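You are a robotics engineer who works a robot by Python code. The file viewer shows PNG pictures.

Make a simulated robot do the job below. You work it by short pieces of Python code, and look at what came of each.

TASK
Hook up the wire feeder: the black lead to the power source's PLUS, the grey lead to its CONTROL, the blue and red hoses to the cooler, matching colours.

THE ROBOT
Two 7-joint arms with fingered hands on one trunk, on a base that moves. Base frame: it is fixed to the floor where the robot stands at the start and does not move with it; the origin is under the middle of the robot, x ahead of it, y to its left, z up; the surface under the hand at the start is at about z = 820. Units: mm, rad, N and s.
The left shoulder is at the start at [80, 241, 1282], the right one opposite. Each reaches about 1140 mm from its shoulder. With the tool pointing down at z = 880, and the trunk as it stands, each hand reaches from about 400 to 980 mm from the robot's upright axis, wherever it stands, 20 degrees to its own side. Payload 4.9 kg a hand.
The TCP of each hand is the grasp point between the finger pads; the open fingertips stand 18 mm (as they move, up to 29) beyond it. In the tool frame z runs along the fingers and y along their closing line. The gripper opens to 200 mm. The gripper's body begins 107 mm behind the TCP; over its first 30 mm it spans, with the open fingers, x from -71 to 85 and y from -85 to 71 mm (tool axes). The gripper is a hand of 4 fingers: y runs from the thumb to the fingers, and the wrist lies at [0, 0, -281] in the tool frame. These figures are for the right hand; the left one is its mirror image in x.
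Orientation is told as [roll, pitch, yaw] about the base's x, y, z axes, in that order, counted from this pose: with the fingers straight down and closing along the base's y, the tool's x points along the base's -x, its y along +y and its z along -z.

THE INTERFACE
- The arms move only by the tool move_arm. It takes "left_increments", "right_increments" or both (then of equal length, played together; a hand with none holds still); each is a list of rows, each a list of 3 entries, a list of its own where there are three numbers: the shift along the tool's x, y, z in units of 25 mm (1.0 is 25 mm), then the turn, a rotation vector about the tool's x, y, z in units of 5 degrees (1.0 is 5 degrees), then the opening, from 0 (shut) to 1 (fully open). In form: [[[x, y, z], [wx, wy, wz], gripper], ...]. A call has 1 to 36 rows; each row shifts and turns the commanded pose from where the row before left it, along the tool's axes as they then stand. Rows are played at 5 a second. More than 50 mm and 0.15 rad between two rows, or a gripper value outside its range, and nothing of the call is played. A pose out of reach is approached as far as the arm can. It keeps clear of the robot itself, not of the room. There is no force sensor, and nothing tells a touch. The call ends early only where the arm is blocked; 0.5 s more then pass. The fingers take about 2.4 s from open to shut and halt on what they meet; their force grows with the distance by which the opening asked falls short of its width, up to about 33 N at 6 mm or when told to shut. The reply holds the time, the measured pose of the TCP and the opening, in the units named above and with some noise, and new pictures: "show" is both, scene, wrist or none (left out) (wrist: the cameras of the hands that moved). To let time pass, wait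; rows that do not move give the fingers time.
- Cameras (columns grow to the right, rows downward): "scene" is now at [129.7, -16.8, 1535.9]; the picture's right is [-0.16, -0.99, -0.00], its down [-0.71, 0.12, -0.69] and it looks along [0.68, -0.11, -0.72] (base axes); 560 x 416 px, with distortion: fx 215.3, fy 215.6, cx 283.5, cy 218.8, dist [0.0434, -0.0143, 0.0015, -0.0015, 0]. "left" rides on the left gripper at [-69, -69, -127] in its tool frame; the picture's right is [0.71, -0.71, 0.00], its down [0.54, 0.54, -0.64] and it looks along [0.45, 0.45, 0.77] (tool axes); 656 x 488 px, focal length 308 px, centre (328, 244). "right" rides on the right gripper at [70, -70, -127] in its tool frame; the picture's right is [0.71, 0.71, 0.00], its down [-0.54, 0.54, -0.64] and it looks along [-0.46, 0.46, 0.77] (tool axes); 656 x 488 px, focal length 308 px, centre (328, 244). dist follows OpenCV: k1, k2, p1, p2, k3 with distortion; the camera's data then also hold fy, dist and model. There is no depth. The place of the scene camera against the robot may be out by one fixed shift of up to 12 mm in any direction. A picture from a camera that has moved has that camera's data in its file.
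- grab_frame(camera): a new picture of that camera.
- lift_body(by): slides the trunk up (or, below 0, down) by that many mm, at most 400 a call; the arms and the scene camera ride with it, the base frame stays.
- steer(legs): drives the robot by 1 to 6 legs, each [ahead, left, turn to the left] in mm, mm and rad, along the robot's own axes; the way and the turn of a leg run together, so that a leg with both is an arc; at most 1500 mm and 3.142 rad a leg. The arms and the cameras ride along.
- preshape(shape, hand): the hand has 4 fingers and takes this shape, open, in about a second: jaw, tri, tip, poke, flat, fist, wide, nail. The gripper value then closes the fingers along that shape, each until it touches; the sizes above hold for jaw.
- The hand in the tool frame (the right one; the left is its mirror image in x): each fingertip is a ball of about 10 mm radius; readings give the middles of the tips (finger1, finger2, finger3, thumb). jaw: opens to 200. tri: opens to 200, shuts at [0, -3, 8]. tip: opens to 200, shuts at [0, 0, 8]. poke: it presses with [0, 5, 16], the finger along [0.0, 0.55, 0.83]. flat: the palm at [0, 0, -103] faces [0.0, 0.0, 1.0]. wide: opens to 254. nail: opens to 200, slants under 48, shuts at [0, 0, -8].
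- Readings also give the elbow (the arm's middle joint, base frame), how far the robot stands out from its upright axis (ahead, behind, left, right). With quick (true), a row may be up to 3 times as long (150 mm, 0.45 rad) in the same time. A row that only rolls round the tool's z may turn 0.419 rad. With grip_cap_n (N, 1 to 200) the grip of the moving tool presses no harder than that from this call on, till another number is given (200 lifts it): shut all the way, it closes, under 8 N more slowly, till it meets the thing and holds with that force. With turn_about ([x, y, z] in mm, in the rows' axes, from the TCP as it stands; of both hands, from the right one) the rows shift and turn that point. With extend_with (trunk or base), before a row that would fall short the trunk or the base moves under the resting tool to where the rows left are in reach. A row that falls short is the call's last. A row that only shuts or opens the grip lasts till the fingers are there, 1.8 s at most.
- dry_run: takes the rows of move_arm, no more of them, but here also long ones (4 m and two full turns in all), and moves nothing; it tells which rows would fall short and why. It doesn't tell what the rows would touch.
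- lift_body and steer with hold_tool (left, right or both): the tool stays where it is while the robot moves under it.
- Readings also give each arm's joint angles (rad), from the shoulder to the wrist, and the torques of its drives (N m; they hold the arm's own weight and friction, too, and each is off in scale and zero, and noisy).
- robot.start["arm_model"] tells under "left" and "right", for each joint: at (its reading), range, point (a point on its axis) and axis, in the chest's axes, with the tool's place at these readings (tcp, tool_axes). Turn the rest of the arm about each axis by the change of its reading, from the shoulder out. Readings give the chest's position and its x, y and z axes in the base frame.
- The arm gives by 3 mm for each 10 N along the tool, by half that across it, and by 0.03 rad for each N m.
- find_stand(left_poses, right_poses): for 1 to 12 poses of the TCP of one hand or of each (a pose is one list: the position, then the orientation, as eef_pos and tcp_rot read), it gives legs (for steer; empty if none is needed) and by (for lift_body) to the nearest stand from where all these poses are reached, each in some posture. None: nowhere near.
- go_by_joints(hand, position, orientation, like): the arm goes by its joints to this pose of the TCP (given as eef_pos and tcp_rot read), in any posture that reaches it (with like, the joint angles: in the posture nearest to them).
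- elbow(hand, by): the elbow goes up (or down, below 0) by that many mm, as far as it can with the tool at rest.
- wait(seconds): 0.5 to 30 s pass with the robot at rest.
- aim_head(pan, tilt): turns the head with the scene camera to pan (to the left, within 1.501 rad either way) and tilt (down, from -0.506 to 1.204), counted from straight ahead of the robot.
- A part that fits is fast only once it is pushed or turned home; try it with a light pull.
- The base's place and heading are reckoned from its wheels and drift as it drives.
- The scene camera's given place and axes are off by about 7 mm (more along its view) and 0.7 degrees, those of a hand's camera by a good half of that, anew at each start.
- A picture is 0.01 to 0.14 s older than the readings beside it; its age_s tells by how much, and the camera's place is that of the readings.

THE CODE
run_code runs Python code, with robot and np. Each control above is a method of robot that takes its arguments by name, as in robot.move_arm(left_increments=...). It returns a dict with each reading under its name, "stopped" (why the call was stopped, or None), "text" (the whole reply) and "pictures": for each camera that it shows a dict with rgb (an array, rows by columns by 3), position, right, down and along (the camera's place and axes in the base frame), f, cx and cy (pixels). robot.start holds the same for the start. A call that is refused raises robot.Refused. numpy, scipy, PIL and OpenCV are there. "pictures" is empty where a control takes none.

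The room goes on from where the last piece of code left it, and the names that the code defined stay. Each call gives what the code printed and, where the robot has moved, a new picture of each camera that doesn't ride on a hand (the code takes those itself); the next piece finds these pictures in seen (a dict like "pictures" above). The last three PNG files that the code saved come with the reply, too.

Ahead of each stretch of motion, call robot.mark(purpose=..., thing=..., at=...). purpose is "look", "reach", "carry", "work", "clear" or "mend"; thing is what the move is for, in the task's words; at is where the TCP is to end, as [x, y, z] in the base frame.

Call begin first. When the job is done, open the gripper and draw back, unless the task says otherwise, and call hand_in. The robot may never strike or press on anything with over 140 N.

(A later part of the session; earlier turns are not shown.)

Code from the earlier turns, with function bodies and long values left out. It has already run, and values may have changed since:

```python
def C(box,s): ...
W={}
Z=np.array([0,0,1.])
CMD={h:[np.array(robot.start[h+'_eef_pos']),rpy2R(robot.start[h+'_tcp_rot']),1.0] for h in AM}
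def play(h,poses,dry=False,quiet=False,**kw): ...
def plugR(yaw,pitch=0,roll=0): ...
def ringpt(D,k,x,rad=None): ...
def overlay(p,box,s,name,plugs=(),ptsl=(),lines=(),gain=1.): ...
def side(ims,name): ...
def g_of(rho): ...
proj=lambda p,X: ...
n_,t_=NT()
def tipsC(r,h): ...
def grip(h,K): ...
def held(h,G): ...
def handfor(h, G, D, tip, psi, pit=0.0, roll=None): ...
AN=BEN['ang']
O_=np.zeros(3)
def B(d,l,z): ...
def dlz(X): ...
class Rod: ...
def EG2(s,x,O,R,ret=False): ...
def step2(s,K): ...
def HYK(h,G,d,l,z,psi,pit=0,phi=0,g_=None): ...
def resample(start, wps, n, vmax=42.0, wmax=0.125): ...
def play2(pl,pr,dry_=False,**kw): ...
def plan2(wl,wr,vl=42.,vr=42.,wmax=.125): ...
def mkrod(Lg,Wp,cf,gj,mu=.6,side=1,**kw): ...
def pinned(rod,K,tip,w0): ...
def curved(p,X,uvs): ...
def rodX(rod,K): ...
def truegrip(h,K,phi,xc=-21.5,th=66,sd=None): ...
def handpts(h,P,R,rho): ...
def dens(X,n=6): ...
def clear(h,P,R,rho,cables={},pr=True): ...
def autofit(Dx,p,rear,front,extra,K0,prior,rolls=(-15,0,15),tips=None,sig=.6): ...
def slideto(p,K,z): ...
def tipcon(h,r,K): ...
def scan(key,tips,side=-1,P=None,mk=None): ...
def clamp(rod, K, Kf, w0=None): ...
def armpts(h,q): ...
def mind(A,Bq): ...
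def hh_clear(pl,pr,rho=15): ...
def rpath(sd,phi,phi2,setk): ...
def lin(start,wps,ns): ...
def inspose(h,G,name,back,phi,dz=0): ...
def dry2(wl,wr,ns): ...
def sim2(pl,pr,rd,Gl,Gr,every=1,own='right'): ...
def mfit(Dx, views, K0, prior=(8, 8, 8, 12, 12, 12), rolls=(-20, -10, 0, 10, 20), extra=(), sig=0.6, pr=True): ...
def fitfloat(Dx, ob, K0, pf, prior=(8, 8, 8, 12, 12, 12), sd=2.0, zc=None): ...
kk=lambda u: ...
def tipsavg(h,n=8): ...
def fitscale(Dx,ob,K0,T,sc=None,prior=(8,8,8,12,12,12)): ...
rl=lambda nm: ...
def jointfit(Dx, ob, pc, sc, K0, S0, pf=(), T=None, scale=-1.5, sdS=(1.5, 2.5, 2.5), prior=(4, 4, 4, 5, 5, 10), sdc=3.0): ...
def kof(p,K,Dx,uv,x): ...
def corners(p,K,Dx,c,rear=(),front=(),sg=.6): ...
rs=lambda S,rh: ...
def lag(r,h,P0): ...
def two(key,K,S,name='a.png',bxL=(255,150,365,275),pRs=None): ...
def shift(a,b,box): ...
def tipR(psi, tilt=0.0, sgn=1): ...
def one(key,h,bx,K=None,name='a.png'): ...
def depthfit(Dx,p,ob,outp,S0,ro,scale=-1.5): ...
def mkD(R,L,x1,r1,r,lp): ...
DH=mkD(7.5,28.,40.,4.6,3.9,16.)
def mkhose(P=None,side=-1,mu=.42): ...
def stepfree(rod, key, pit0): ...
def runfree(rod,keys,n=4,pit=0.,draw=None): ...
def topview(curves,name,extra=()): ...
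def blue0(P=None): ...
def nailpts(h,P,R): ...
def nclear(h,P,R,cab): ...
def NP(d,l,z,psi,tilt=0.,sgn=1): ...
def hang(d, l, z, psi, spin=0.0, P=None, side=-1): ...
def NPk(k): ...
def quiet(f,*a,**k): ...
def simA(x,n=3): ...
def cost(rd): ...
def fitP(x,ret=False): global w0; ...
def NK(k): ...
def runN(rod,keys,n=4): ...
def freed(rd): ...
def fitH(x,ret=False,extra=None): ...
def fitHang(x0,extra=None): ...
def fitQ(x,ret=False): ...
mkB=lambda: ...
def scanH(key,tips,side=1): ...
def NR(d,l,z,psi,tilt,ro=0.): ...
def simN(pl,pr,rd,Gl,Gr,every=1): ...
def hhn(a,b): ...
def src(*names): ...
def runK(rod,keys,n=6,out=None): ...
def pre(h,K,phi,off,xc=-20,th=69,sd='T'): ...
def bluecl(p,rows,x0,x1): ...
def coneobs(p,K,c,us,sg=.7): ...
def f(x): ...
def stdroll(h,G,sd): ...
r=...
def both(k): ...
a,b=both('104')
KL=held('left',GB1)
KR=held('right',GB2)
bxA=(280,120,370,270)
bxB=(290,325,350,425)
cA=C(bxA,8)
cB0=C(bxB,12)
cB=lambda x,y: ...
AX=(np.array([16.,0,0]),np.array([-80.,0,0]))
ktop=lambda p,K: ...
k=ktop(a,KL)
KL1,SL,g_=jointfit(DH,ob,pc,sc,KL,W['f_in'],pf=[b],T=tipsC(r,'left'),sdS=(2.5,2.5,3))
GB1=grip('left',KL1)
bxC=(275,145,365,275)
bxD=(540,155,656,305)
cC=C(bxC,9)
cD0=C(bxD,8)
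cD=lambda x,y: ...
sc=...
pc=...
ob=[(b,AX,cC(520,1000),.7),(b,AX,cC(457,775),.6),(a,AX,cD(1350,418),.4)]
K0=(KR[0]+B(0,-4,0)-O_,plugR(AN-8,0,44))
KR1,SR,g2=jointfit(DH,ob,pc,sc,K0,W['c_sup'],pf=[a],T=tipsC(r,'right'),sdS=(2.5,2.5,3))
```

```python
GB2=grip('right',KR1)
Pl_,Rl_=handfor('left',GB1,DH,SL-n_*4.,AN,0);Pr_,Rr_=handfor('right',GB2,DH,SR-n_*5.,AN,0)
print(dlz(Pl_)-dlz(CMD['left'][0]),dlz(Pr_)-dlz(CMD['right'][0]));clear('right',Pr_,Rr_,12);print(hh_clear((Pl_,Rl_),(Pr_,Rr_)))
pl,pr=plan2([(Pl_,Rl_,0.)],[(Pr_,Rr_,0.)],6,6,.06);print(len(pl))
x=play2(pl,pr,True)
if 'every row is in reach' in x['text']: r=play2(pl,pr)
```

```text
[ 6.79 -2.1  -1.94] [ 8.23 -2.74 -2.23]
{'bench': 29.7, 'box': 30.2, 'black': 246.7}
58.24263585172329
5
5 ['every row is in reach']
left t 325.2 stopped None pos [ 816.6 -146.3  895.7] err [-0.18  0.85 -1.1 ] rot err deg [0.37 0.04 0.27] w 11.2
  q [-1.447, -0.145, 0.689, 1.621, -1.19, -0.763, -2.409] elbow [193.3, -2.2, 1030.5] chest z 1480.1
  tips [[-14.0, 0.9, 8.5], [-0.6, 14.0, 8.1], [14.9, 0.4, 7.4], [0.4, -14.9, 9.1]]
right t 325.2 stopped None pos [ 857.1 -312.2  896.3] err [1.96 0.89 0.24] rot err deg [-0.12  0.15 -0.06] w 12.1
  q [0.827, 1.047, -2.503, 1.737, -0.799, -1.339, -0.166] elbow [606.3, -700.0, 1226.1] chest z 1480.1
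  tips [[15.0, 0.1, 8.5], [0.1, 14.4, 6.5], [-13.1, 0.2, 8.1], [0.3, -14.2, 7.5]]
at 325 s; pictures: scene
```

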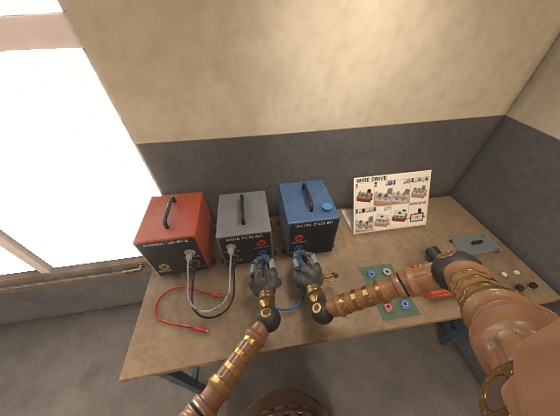

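```python
a0,b0=a,b
a,b=both('105');KL=held('left',GB1);KR=held('right',GB2)
bxA=(280,120,370,270);bxB=tuple(int(v) for v in np.r_[proj(b,SL)-[30,25],proj(b,SL)+[30,75]]);print(bxB)
side([overlay(a,bxA,8,None,gain=1.5),overlay(b,bxB,12,None,gain=1.5)],'a.png')
side([overlay(b,bxC,9,None,gain=1.6),overlay(a,bxD,8,None,gain=1.4)],'b.png')
```

```text
left [ 1.3 -0.4 -0.1]
right [ 1.9 -1.   1.5]
(285, 302, 345, 402)
at 328 s; pictures: a.png, b.png
```

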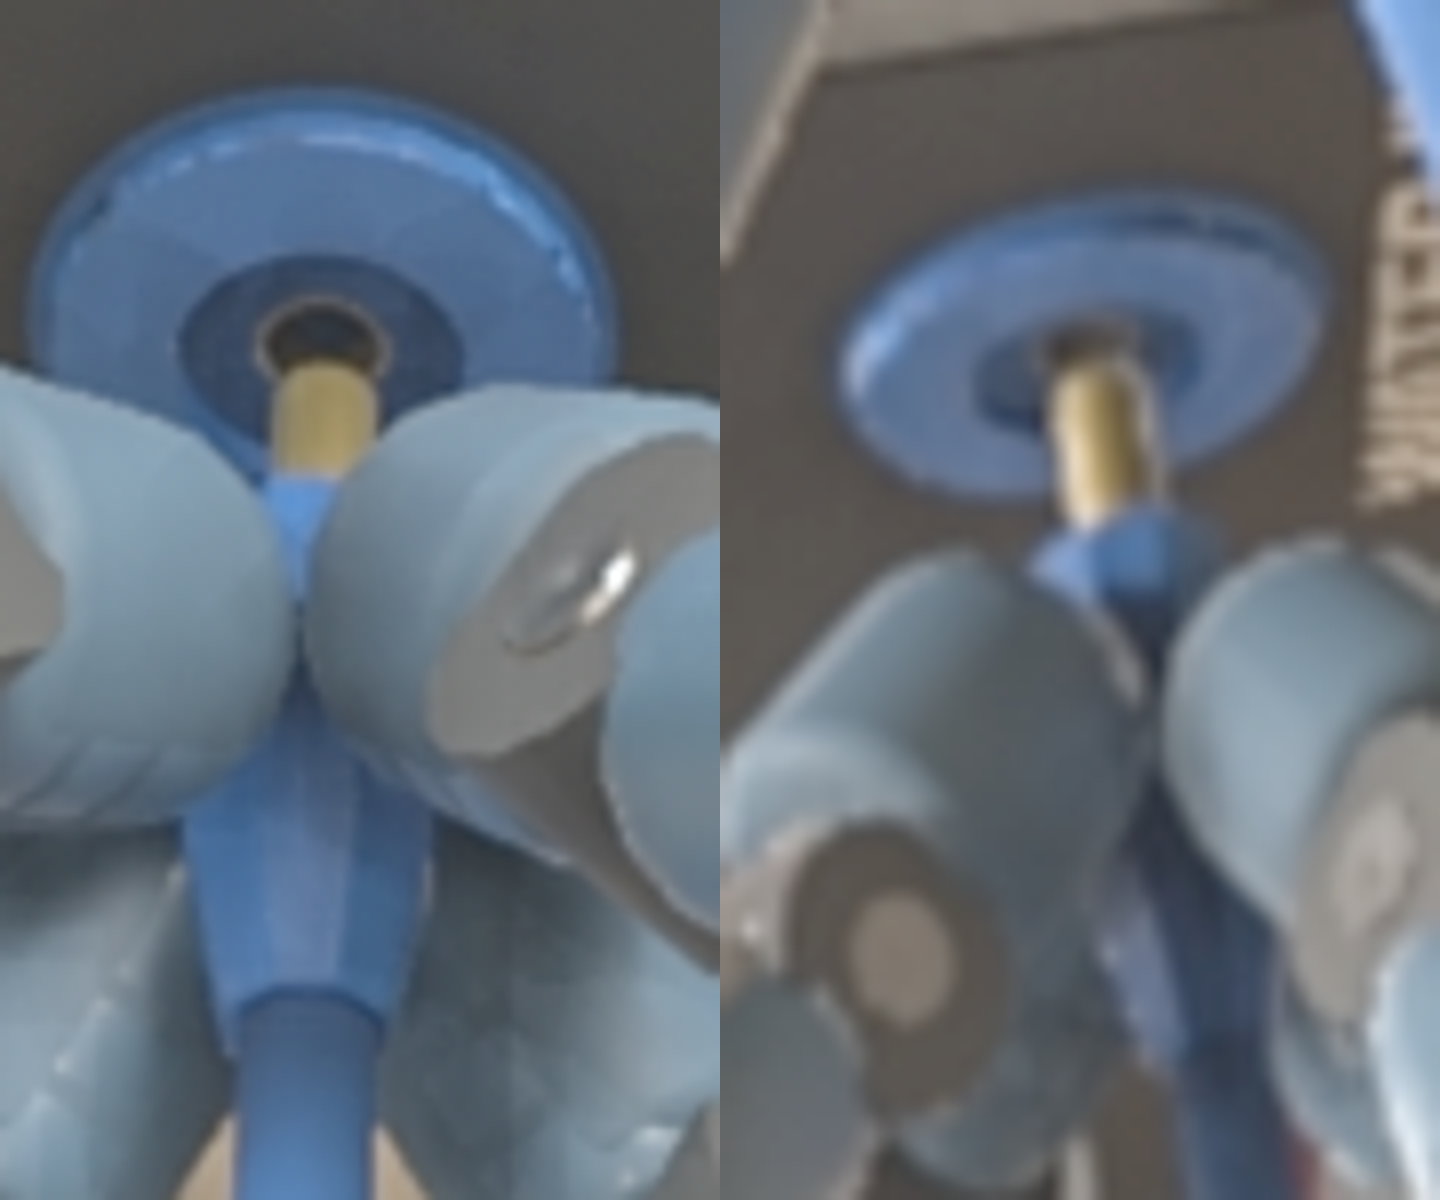

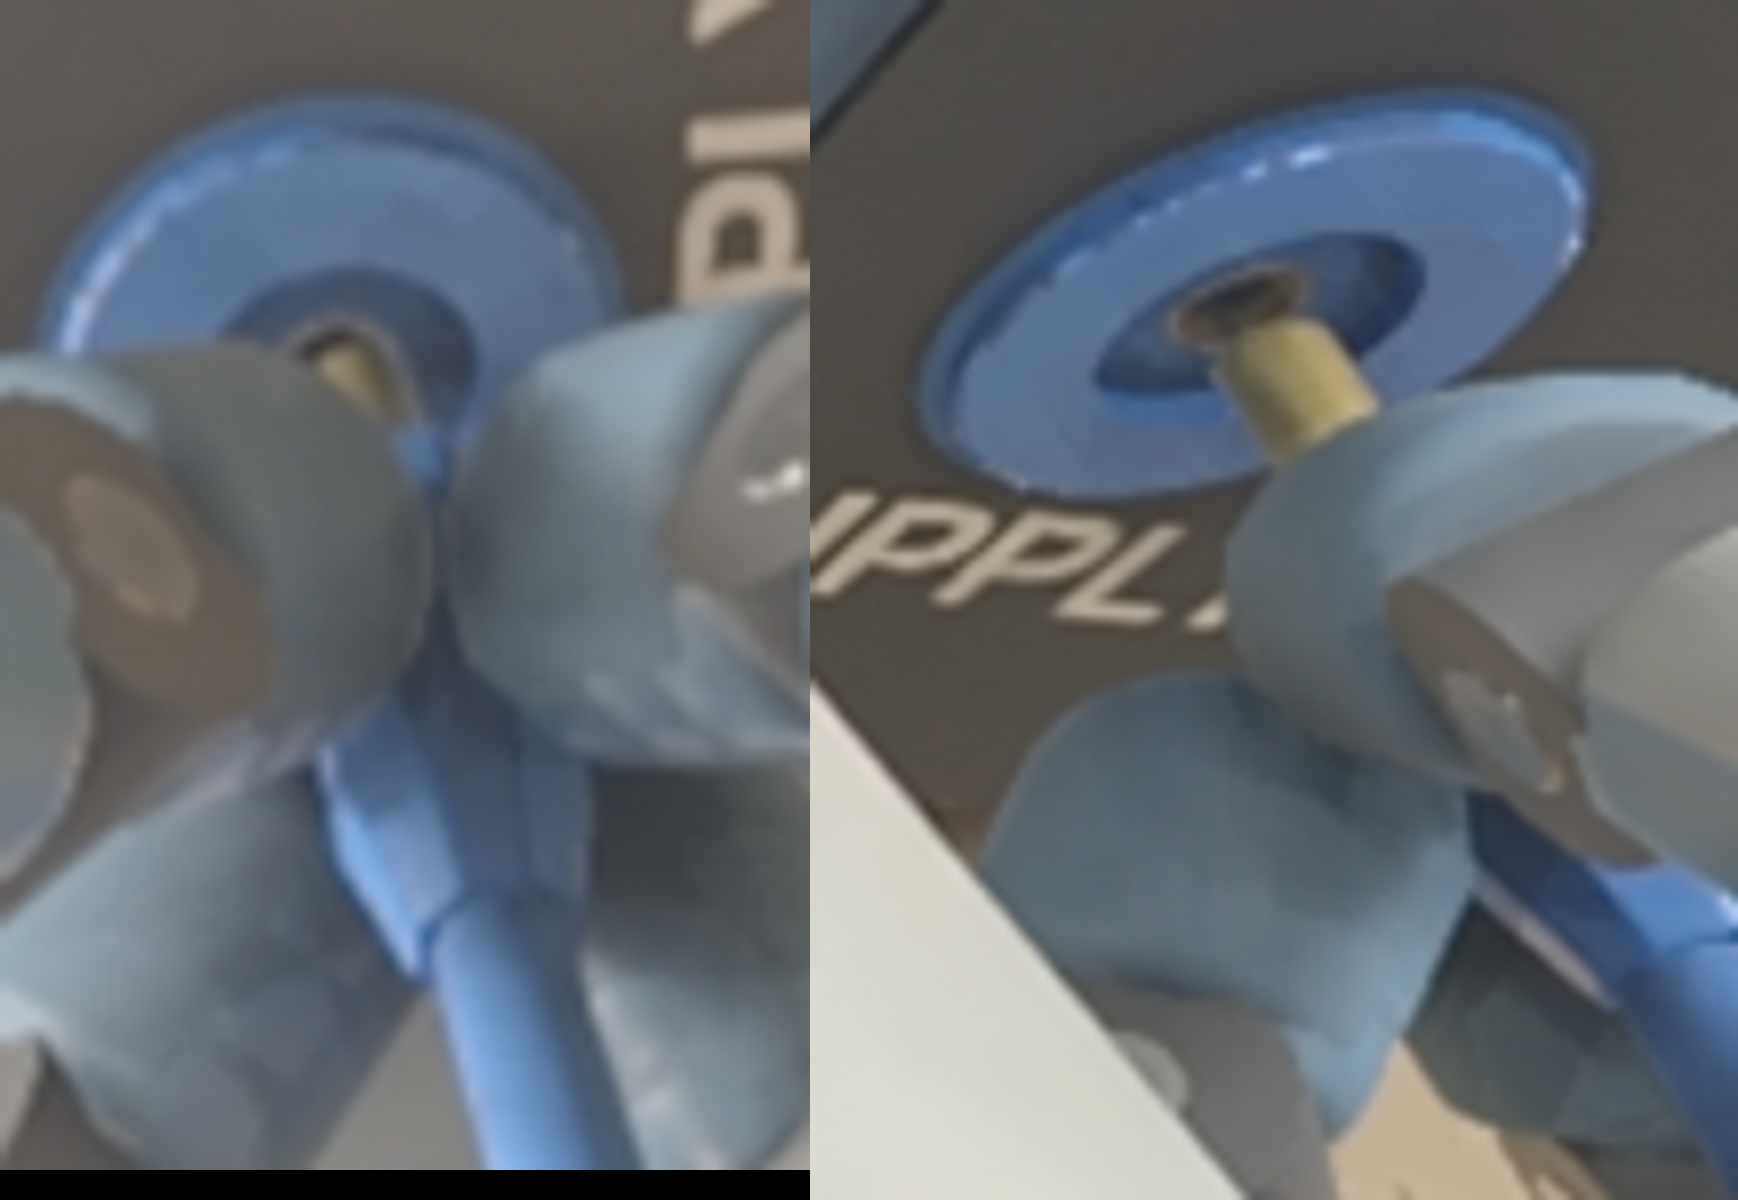

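```python
cB0=C(bxB,12);cB=lambda x,y:cB0(x-720,y)
ob=corners(a,KL,DH,cA,rear=[(258,818),(352,818),(181,840),(434,850)],front=[(272,476)],sg=.8)+coneobs(a,KL,cA,[(276,987),(340,987)],.5)
k=ktop(a,KL);ob+=[(a,(ringpt(DH,k,0),ringpt(DH,k+1,0)),cA(320,476),.3),(a,AX,cA(324,420),.25),(a,AX,cA(308,1060),.5)]
ob+=[(b,AX,cB(1103,420),.25),(b,AX,cB(1113,490),.3),(b,AX,cB(1235,1130),.6)]
pc=[(a,16,3.2,[cA(324,361)],.5),(b,16,3.2,[cB(1095,352)],.6),(b,0,7.9,[cB(1080,535),cB(1155,505),cB(1030,572)],.6)]
sc=[(a,None,-.25,[cA(*u) for u in [(258,348),(322,299),(386,350),(278,312),(366,313)]],.3),
    (a,21.2,-.1,[cA(*u) for u in [(27,330),(322,87),(620,335),(115,165),(530,167)]],.6),
    (a,9.8,-2.7,[cA(*u) for u in [(178,350),(322,254),(465,355)]],.5),
    (b,None,-.25,[cB(*u) for u in [(1035,355),(1140,335),(1090,316)]],.45),
    (b,21.2,-.1,[cB(*u) for u in [(835,375),(1160,183),(1335,290),(940,245)]],.6),
    (b,9.8,-2.7,[cB(*u) for u in [(972,385),(1205,340),(1120,303)]],.5)]
KL1,SL1,g_=jointfit(DH,ob,pc,sc,KL,SL,pf=[b],T=tipsC(r,'left'),sdS=(1.5,1.5,1.5),prior=(1,1,1,5,2,2))
sc=[(b,None,-.25,[cC(*u) for u in [(335,315),(297,335),(385,340),(400,375)]],.4),
    (b,21.2,-.1,[cC(*u) for u in [(37,335),(350,90),(625,300),(150,160),(520,148)]],.6),
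    (b,9.8,-2.7,[cC(*u) for u in [(220,332),(355,268),(475,370)]],.5),
    (a,None,-.25,[cD(*u) for u in [(1172,325),(1305,280),(1262,265),(1200,287),(1200,345)]],.3),
    (a,21.2,-.1,[cD(*u) for u in [(915,400),(1460,88),(1592,190),(1150,175)]],.6),
    (a,9.8,-2.7,[cD(*u) for u in [(1093,380),(1425,275),(1370,232),(1170,424)]],.5)]
pc=[(b,16,3.2,[cC(347,347),cC(378,362)],.5),(a,16,3.2,[cD(1270,320),cD(1240,335),cD(1305,318)],.5),
    (b,-40,4.8,[cC(*u) for u in [(425,935),(468,890),(535,886),(420,978)]],.7),(a,-40,4.8,[cD(*u) for u in [(1612,1003),(1655,955),(1730,938)]],.7)]
ob=[(b,AX,cC(515,1000),.7),(b,AX,cC(455,775),.6),(a,AX,cD(1284,362),.25),(a,AX,cD(1322,425),.3)]
KR1,SR1,g2=jointfit(DH,ob,pc,sc,KR,SR,pf=[a],T=tipsC(r,'right'),sdS=(1.5,1.5,1.5),prior=(1,1,1,5,2,2))
side([overlay(a,bxA,5,None,[(DH,*KL1)],lines=rs(SL1,4.4),gain=1.5),overlay(g_(b),bxB,7.5,None,[(DH,*KL1)],lines=rs(SL1,4.4),gain=1.5),overlay(b,bxC,5.5,None,[(DH,*KR1)],lines=rs(SR1,4.4),gain=1.6),overlay(g2(a),bxD,5,None,[(DH,*KR1)],lines=rs(SR1,4.4),gain=1.4)],'a.png')
```

```text
x [-0.3 -0.1  0.1  0.4 -0.6  0.4  0.3  0.5  0.4 -2.5  4.6  2.1  0.4 -0.7]
[np.float64(2.8), np.float64(0.7), np.float64(2.2), np.float64(1.3), np.float64(0.3), np.float64(2.4), np.float64(1.7), np.float64(1.1), np.float64(1.2), np.float64(0.6), np.float64(1.0)]
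tip-socket d,l,z [-4.6 -0.3 -0.2] +- [0.3 0.2 0.3] head 0.7 pitch 0.0 roll -51.8 socket [ 812.8 -330.5  894. ]
x [ 0.3  0.1 -0.2  0.2 -0.4 -0.6 -1.1  1.1  0.2 -1.9  4.3 -0.6 -0.4 -1. ]
[np.float64(0.9), np.float64(0.8), np.float64(0.6), np.float64(0.6), np.float64(1.0), np.float64(1.3), np.float64(1.5), np.float64(0.8), np.float64(1.2), np.float64(2.0), np.float64(2.4), np.float64(0.9)]
tip-socket d,l,z [-3.6 -1.1 -0.3] +- [0.2 0.2 0.2] head -0.7 pitch -0.1 roll 44.3 socket [ 810.8 -499.7  894.9]
at 328 s; pictures: a.png
```

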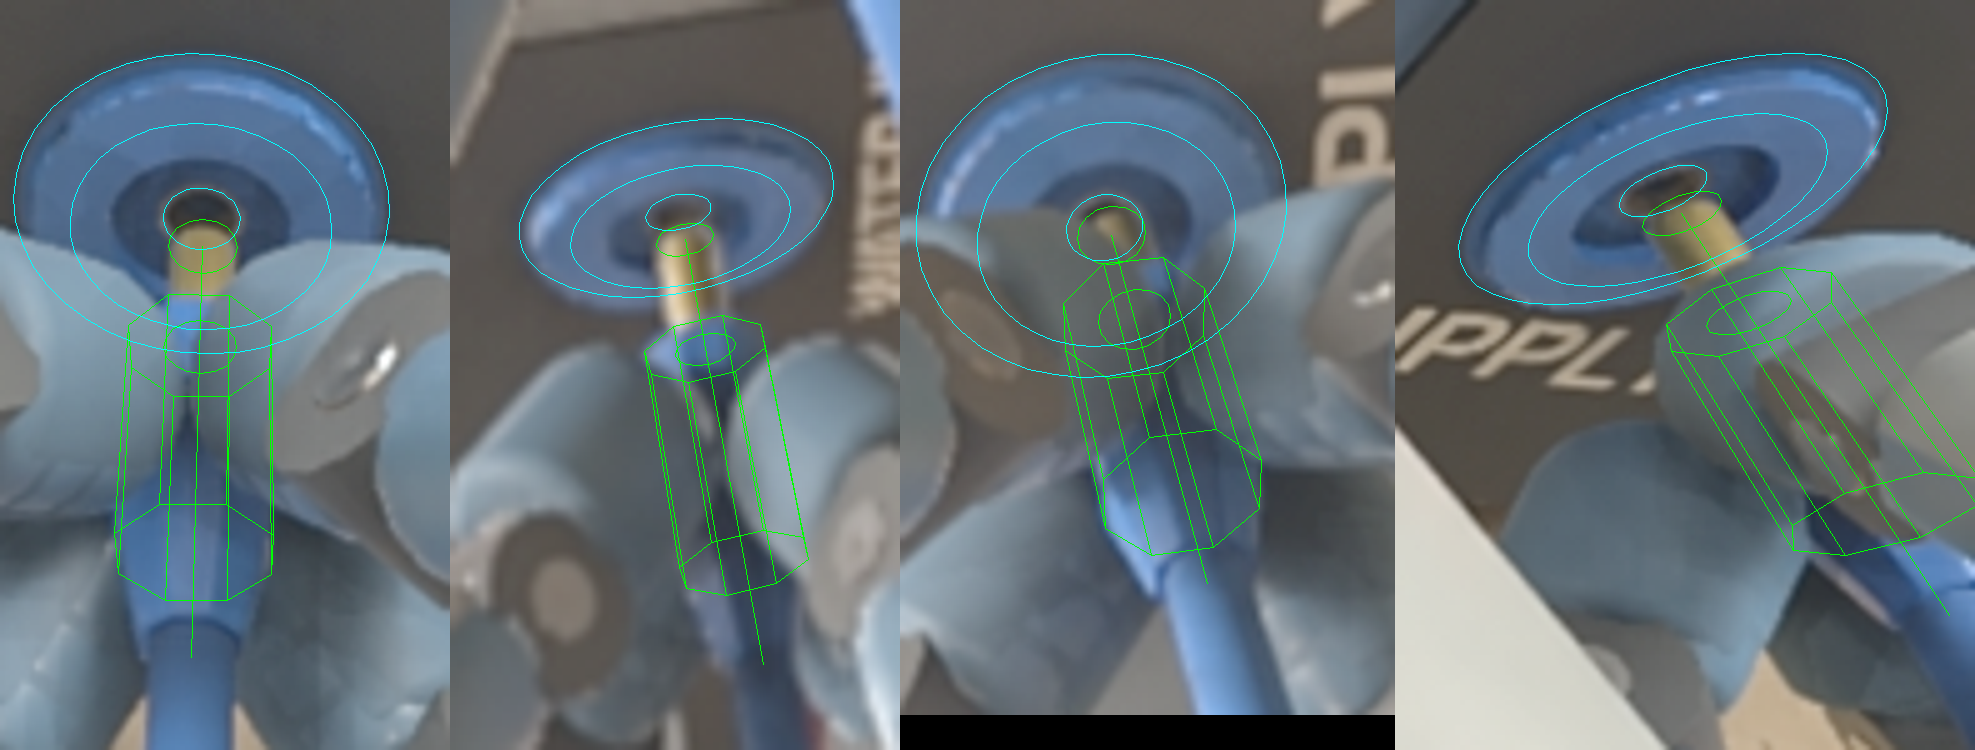

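```python
GB1=grip('left',KL1);GB2=grip('right',KR1)
P0=CMD['left'][0]+t_*.3+Z*.2;R0=CMD['left'][1].copy()
robot.mark(purpose='work',thing='blue hose into WATER IN',at=[float(v) for v in P0+n_*19.2])
r=play('left',[(P0+n_*x,R0,0.) for x in (1.5,3.5,5.5,7.5,9.5,11.5,13.5,15.5)],quiet=True,grip_cap_n=24);lag(r,'left',P0)
```

```text
t 330.4 cmd 15.5 reached d,l,z [13.3 -0.1 -1.1] rot [ 0.5 -0.1  0.3] w 12.2 [[-13.0, 0.9, 7.3], [1.0, 13.5, 8.2], [14.1, 0.9, 6.7], [-0.2, -15.0, 7.4]] None
at 330 s; pictures: scene
```

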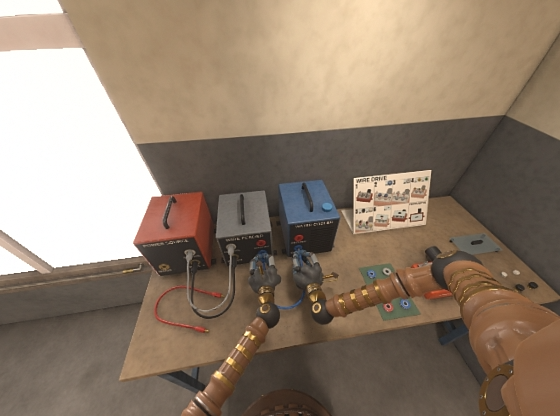

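```python
aP,bP=a,b
a,b=both('106')
side([overlay(a,bxA,6,None,gain=1.5),overlay(b,bxB,9,None,gain=1.5)],'a.png')
print(shift(aP,a,(300,215,340,255)))
```

```text
left [-0.9 -0.6 -0.7]
right [ 1.7 -1.   1.6]
[-0.06  1.67]
at 333 s; pictures: a.png
```

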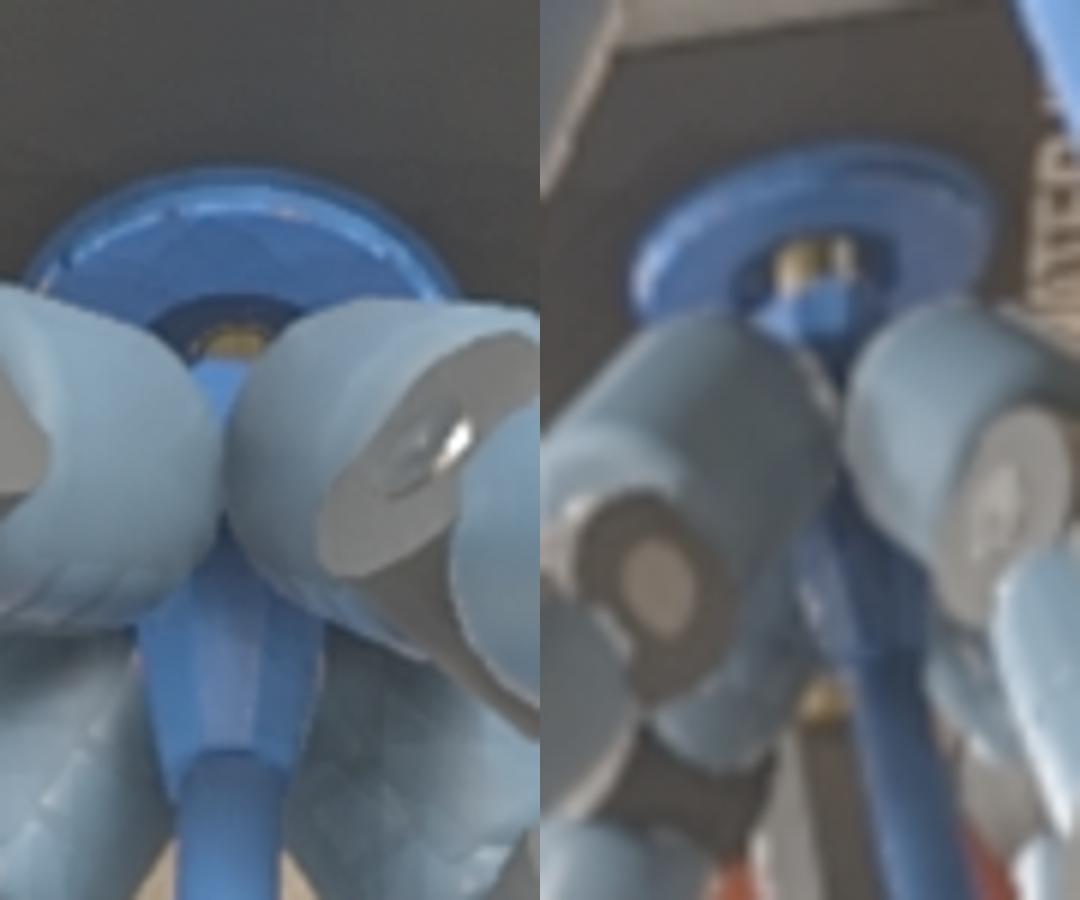

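```python
r=play('left',[(P0+n_*x,R0,0.) for x in (17.5,19.5,21.5,23.5,25.5,27)],quiet=True);lag(r,'left',P0)
```

```text
t 338.1 cmd 27.0 reached d,l,z [23.   0.1  0.7] rot [ 0.3 -0.1  0.4] w 12.2 [[-13.0, 0.9, 7.3], [1.0, 13.5, 8.2], [14.1, 0.9, 6.7], [-0.2, -14.4, 7.0]] None
at 338 s; pictures: scene
```

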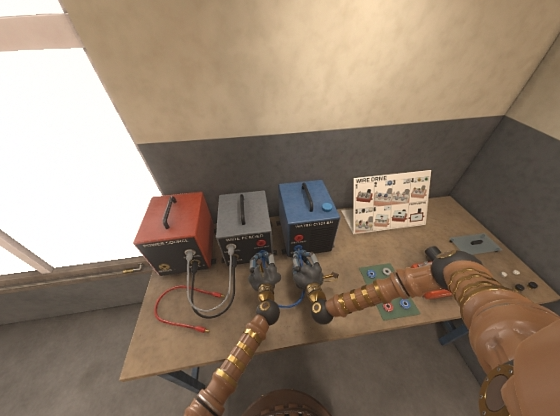

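```python
a1,b1=a,b
a,b=both('107')
side([overlay(a,bxA,6,None,gain=1.5),overlay(b,bxB,9,None,gain=1.5)],'a.png')
print(shift(aP,a,(300,215,340,255)),shift(b1,b,(307,337,322,347)),shift(bP,b1,(300,350,340,385)),shift(b1,b,(300,345,340,380)))
for dd in (0,1): print(proj(b,SL1-n_*dd))
```

```text
left [-4.9  0.3 -1.1]
right [ 1.6 -0.9  1.9]
[-0.25  2.62] [-1.19 -8.21] [ -3.09 -13.35] [-1.54 -8.87]
[315.22 327.61]
[315.38 328.47]
at 342 s; pictures: a.png
```

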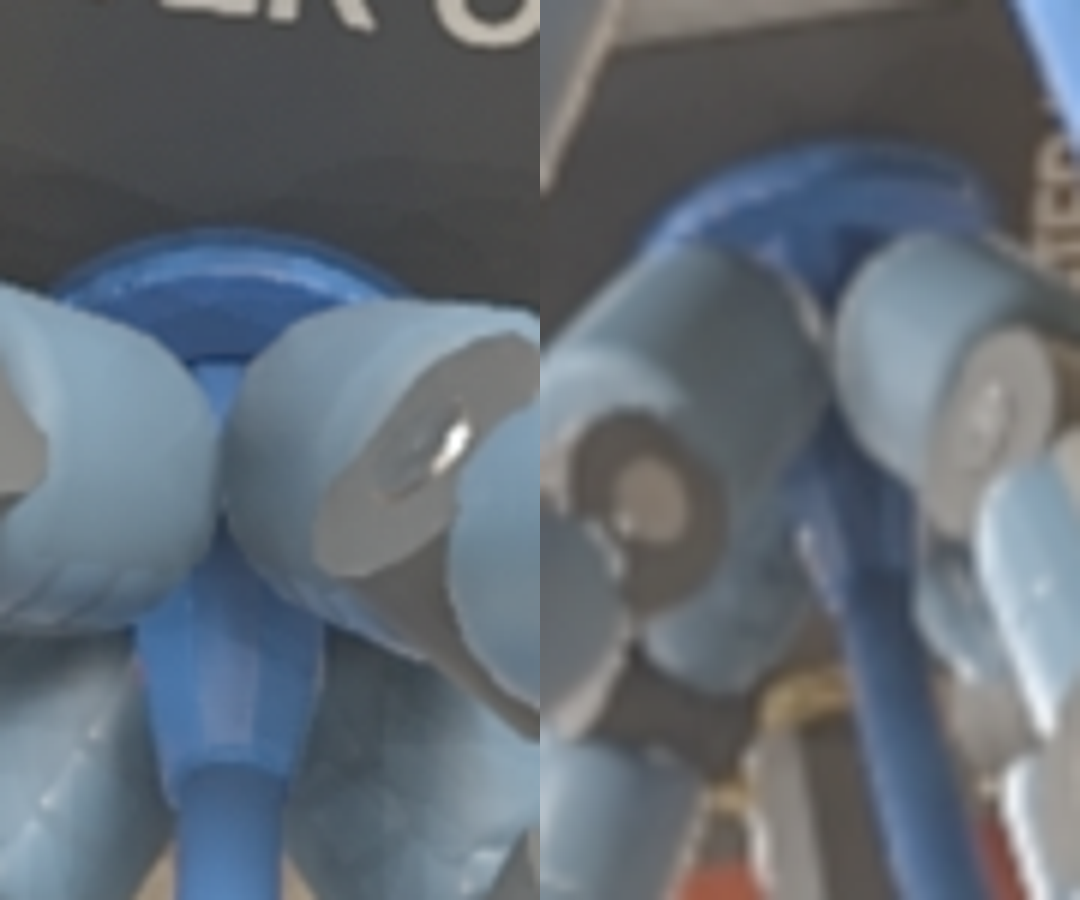

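```python
r=play('left',[(P0+n_*x,R0,0.) for x in (29,31)],quiet=True);lag(r,'left',P0)
```

```text
t 345.2 cmd 31.0 reached d,l,z [23.4  0.   0.8] rot [ 0.5 -0.1  0.2] w 12.1 [[-13.0, 0.9, 7.3], [-0.7, 12.8, 8.1], [14.1, 0.9, 6.7], [-0.2, -14.4, 7.0]] None
at 345 s; pictures: scene
```

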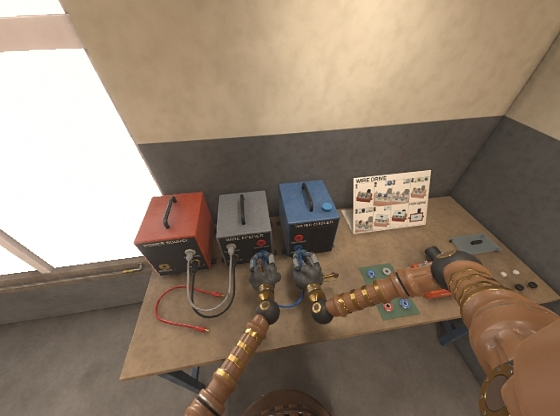

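```python
a2,b2=a,b
a,b=both('108')
side([overlay(a,bxA,6,None,gain=1.5),overlay(b,bxB,9,None,gain=1.5)],'a.png')
print('plug in own cam',shift(a2,a,(305,235,335,255)),'ring in own cam',shift(a2,a,(295,152,350,168)),'plug in right cam',shift(b2,b,(312,355,330,385)),'fingers',shift(b2,b,(288,340,308,372)))
```

```text
left [-7.7  1.2 -0.6]
right [ 1.2 -0.5  1.7]
plug in own cam [-1.03 -0.07] ring in own cam [-0.07  0.86] plug in right cam [ 0.59 -0.65] fingers [ 0.49 -0.78]
at 348 s; pictures: a.png
```

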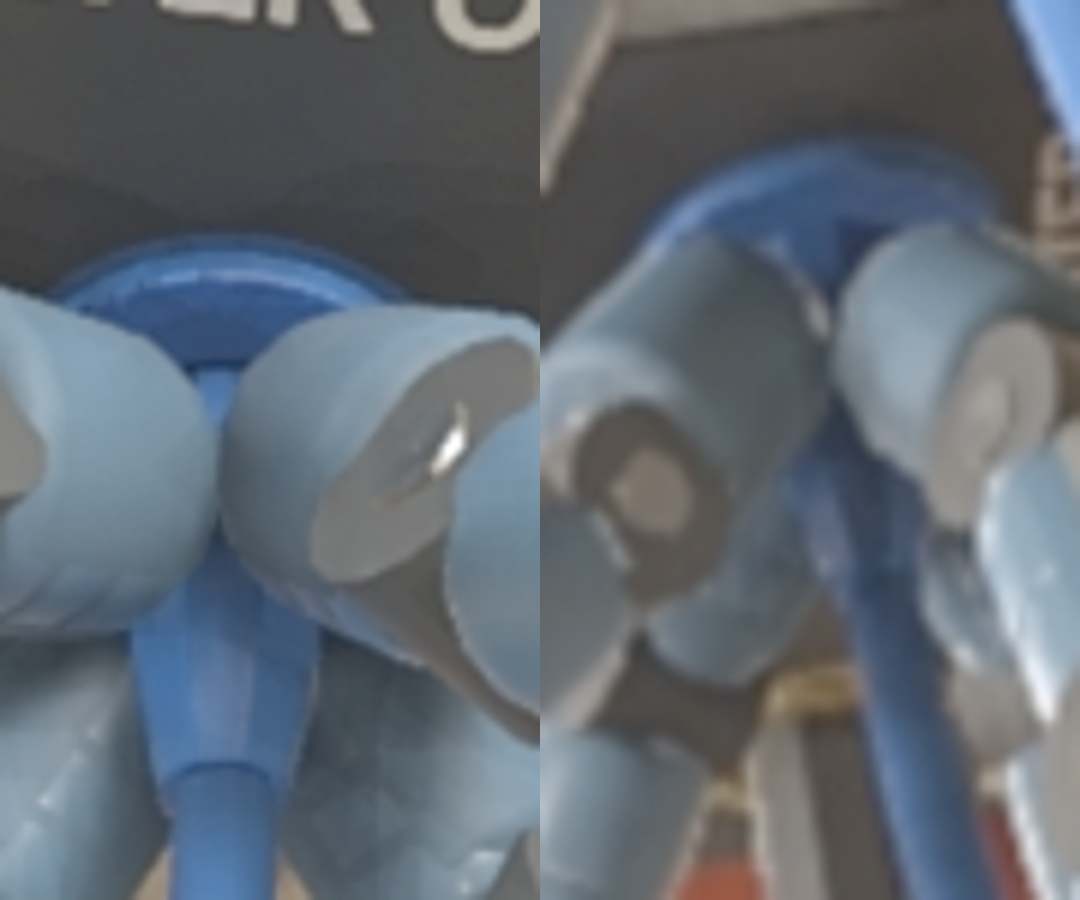

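```python
P0R=CMD['right'][0]+t_*1.0+Z*.3;R0R=CMD['right'][1].copy()
robot.mark(purpose='work',thing='blue hose into SUPPLY',at=[float(v) for v in P0R+n_*19.6])
pl=[(P0+n_*x,R0,0.) for x in (28,25,22,20,18.5,18.5,18.5,18.5)]
pr=[(P0R+n_*x,R0R,0.) for x in (.7,2.5,4.5,6.5,8.5,10.5,12.5,14.5)]
r=play2(pl,pr,grip_cap_n=24);lag(r,'left',P0);lag(r,'right',P0R)
```

```text
left t 350.3 stopped None pos [ 837.  -142.3  896.2] err [ 2.28  0.35 -0.8 ] rot err deg [ 0.49 -0.19  0.33] w 11.0
  q [-1.417, -0.101, 0.724, 1.587, -1.203, -0.702, -2.433] elbow [198.6, -23.3, 1030.6] chest z 1479.0
  tips [[-13.4, 0.0, 7.2], [-0.7, 12.8, 8.1], [15.4, 0.1, 7.4], [0.2, -15.3, 6.9]]
right t 350.3 stopped None pos [ 868.7 -308.1  898. ] err [-0.34  0.71  1.64] rot err deg [ 0.06  0.16 -0.18] w 13.3
  q [0.869, 1.012, -2.454, 1.721, -0.824, -1.276, -0.213] elbow [593.5, -707.6, 1215.0] chest z 1479.0
  tips [[15.0, 0.1, 8.5], [0.4, 14.0, 7.4], [-12.0, 0.6, 7.0], [-0.2, -14.8, 6.6]]
t 350.3 cmd 18.5 reached d,l,z [20.8 -0.2 -0.8] rot [ 0.5 -0.2  0.3] w 11.0 [[-13.4, 0.0, 7.2], [-0.7, 12.8, 8.1], [15.4, 0.1, 7.4], [0.2, -15.3, 6.9]] None
t 350.3 cmd 14.5 reached d,l,z [14.3  0.8  1.6] rot [ 0.1  0.2 -0.2] w 13.3 [[15.0, 0.1, 8.5], [0.4, 14.0, 7.4], [-12.0, 0.6, 7.0], [-0.2, -14.8, 6.6]] None
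at 350 s; pictures: scene
```

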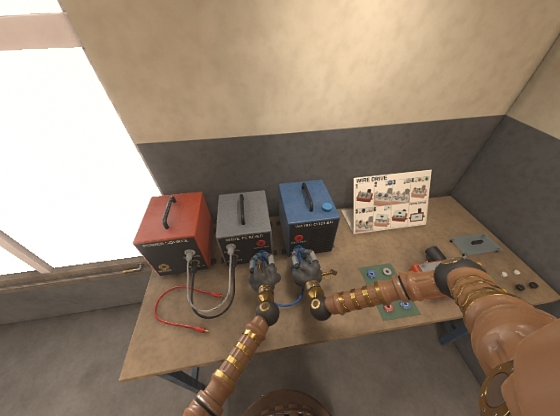

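```python
a3,b3=a,b
a,b=both('109');bxD=(540,175,656,325)
side([overlay(a,bxA,6,None,gain=1.5),overlay(b,bxC,6.5,None,gain=1.5),overlay(a,bxD,6,None,gain=1.5)],'a.png')
print('plug in own cam',shift(a3,a,(305,235,335,255)),'ring in own cam',shift(a3,a,(295,152,350,168)))
```

```text
left [3.6 0.8 0.2]
right [-1.1  0.3  2. ]
plug in own cam [ 0.9 -3. ] ring in own cam [ 1.6  -2.55]
at 350 s; pictures: a.png
```

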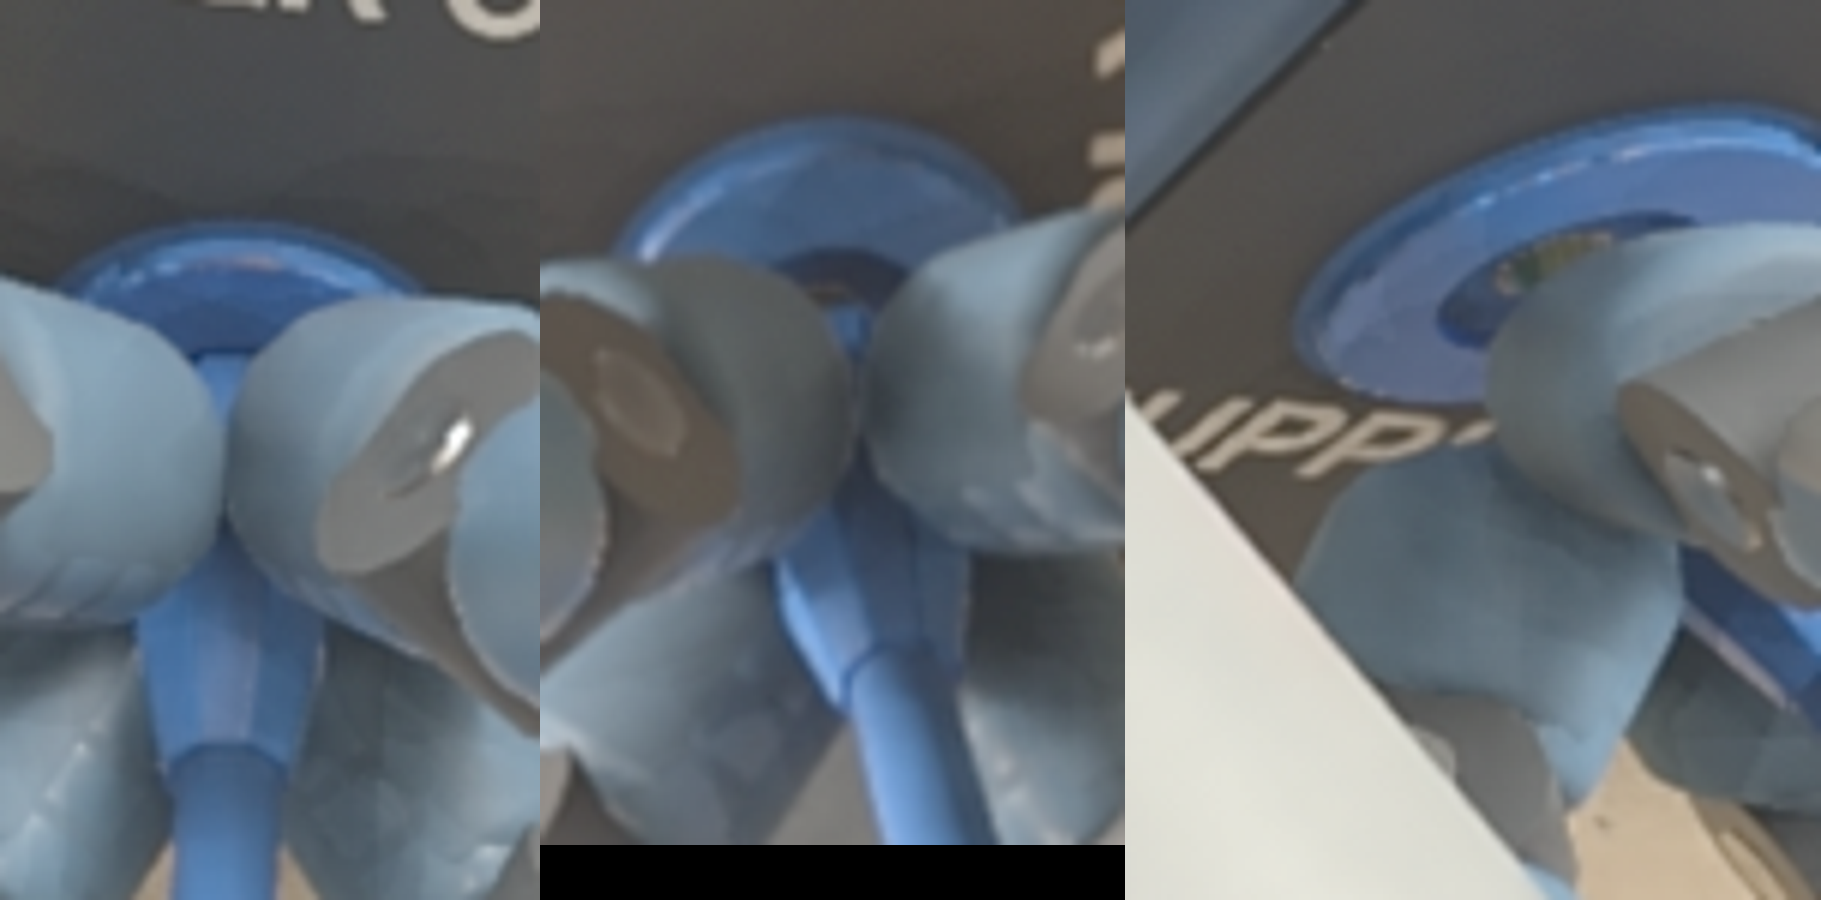

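```python
pl=[(P0+n_*x,R0,g) for x,g in ((21,0.),(21,.12),(20,.2),(18,g_of(27)),(17,g_of(27)),(17,g_of(27)))]
pr=[(P0R+n_*x,R0R,0.) for x in (16.5,18.5,20.5,22.5,24.5,26)]
r=play2(pl,pr);lag(r,'right',P0R)
```

```text
left t 351.8 stopped None pos [ 832.9 -142.3  898. ] err [-0.36  0.69  1.  ] rot err deg [0.48 0.18 0.31] w 57.4
  q [-1.417, -0.106, 0.717, 1.592, -1.192, -0.709, -2.438] elbow [197.9, -17.1, 1033.0] chest z 1479.2
  tips [[-37.2, 0.7, 7.5], [0.7, 38.0, 7.8], [38.2, -0.3, 8.0], [-0.4, -38.1, 7.6]]
right t 351.8 stopped None pos [ 875.9 -306.7  898.1] err [-4.33 -0.5   1.74] rot err deg [-0.12  0.15 -0.23] w 13.1
  q [0.86, 1.011, -2.44, 1.702, -0.817, -1.26, -0.208] elbow [598.0, -706.2, 1216.1] chest z 1479.2
  tips [[15.0, 0.1, 8.5], [0.9, 14.3, 7.4], [-11.8, 0.5, 6.7], [0.6, -14.1, 6.2]]
t 351.8 cmd 26.0 reached d,l,z [21.7  0.5  1.7] rot [-0.1  0.1 -0.2] w 13.1 [[15.0, 0.1, 8.5], [0.9, 14.3, 7.4], [-11.8, 0.5, 6.7], [0.6, -14.1, 6.2]] None
at 352 s; pictures: scene
```

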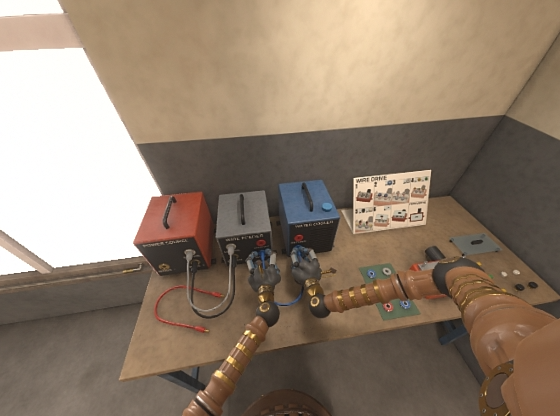

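```python
a4,b4=a,b
a,b=both('110')
side([overlay(a,bxA,6,None,gain=1.5),overlay(b,bxC,6.5,None,gain=1.5),overlay(a,bxD,6,None,gain=1.5),overlay(b,(285,320,345,420),9,None,gain=1.5)],'a.png')
```

```text
left [ 1.2  0.8 -0.3]
right [-3.2  0.7  0.9]
at 352 s; pictures: none, as the robot has not moved
```

```python
side([overlay(a,bxA,5,None,gain=1.5),overlay(b,bxC,5.5,None,gain=1.5),overlay(a,bxD,5,None,gain=1.5),overlay(b,(285,320,345,420),7.5,None,gain=1.5)],'c.png')
```

```text
at 352 s; pictures: c.png
```

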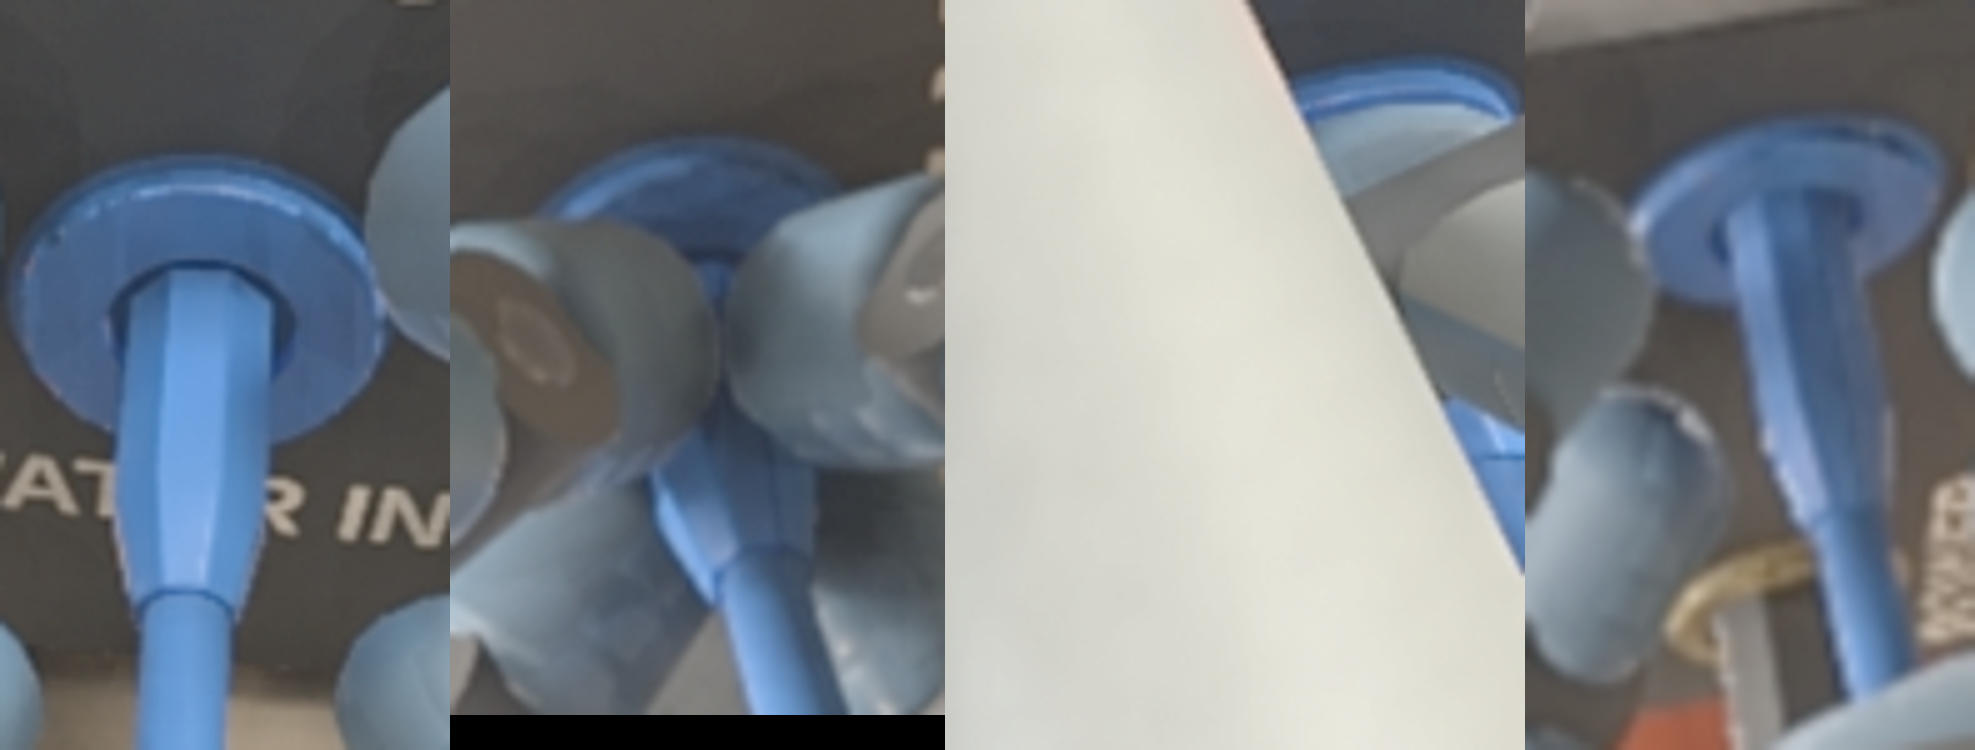

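```python
r=play('right',[(P0R+n_*x,R0R,0.) for x in (28,30)],quiet=True);lag(r,'right',P0R)
```

```text
t 352.4 cmd 30.0 reached d,l,z [22.1  0.3  1.6] rot [-0.   0.2 -0.1] w 13.0 [[14.9, 0.8, 7.2], [0.9, 14.3, 7.4], [-11.8, 0.5, 6.7], [0.6, -14.1, 6.2]] None
at 352 s; pictures: scene
```

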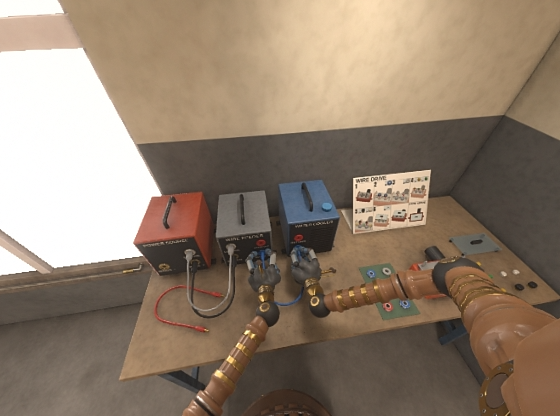

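```python
a5,b5=a,b
a,b=both('111')
print('plug in own cam',shift(b5,b,(310,230,342,258)),'ring in own cam',shift(b5,b,(298,166,340,182)),'cone in left cam',shift(a5,a,(643,252,656,275)))
side([overlay(a,bxA,7,None,gain=1.5),overlay(b,bxC,8,None,gain=1.5),overlay(a,(600,175,656,325),7,None,gain=1.5)],'c.png')
```

```text
left [-0.5  0.6 -0.5]
right [-7.8  0.8  3. ]
plug in own cam [0.29 0.46] ring in own cam [0.28 0.63] cone in left cam [-0.49 -0.17]
at 352 s; pictures: c.png
```

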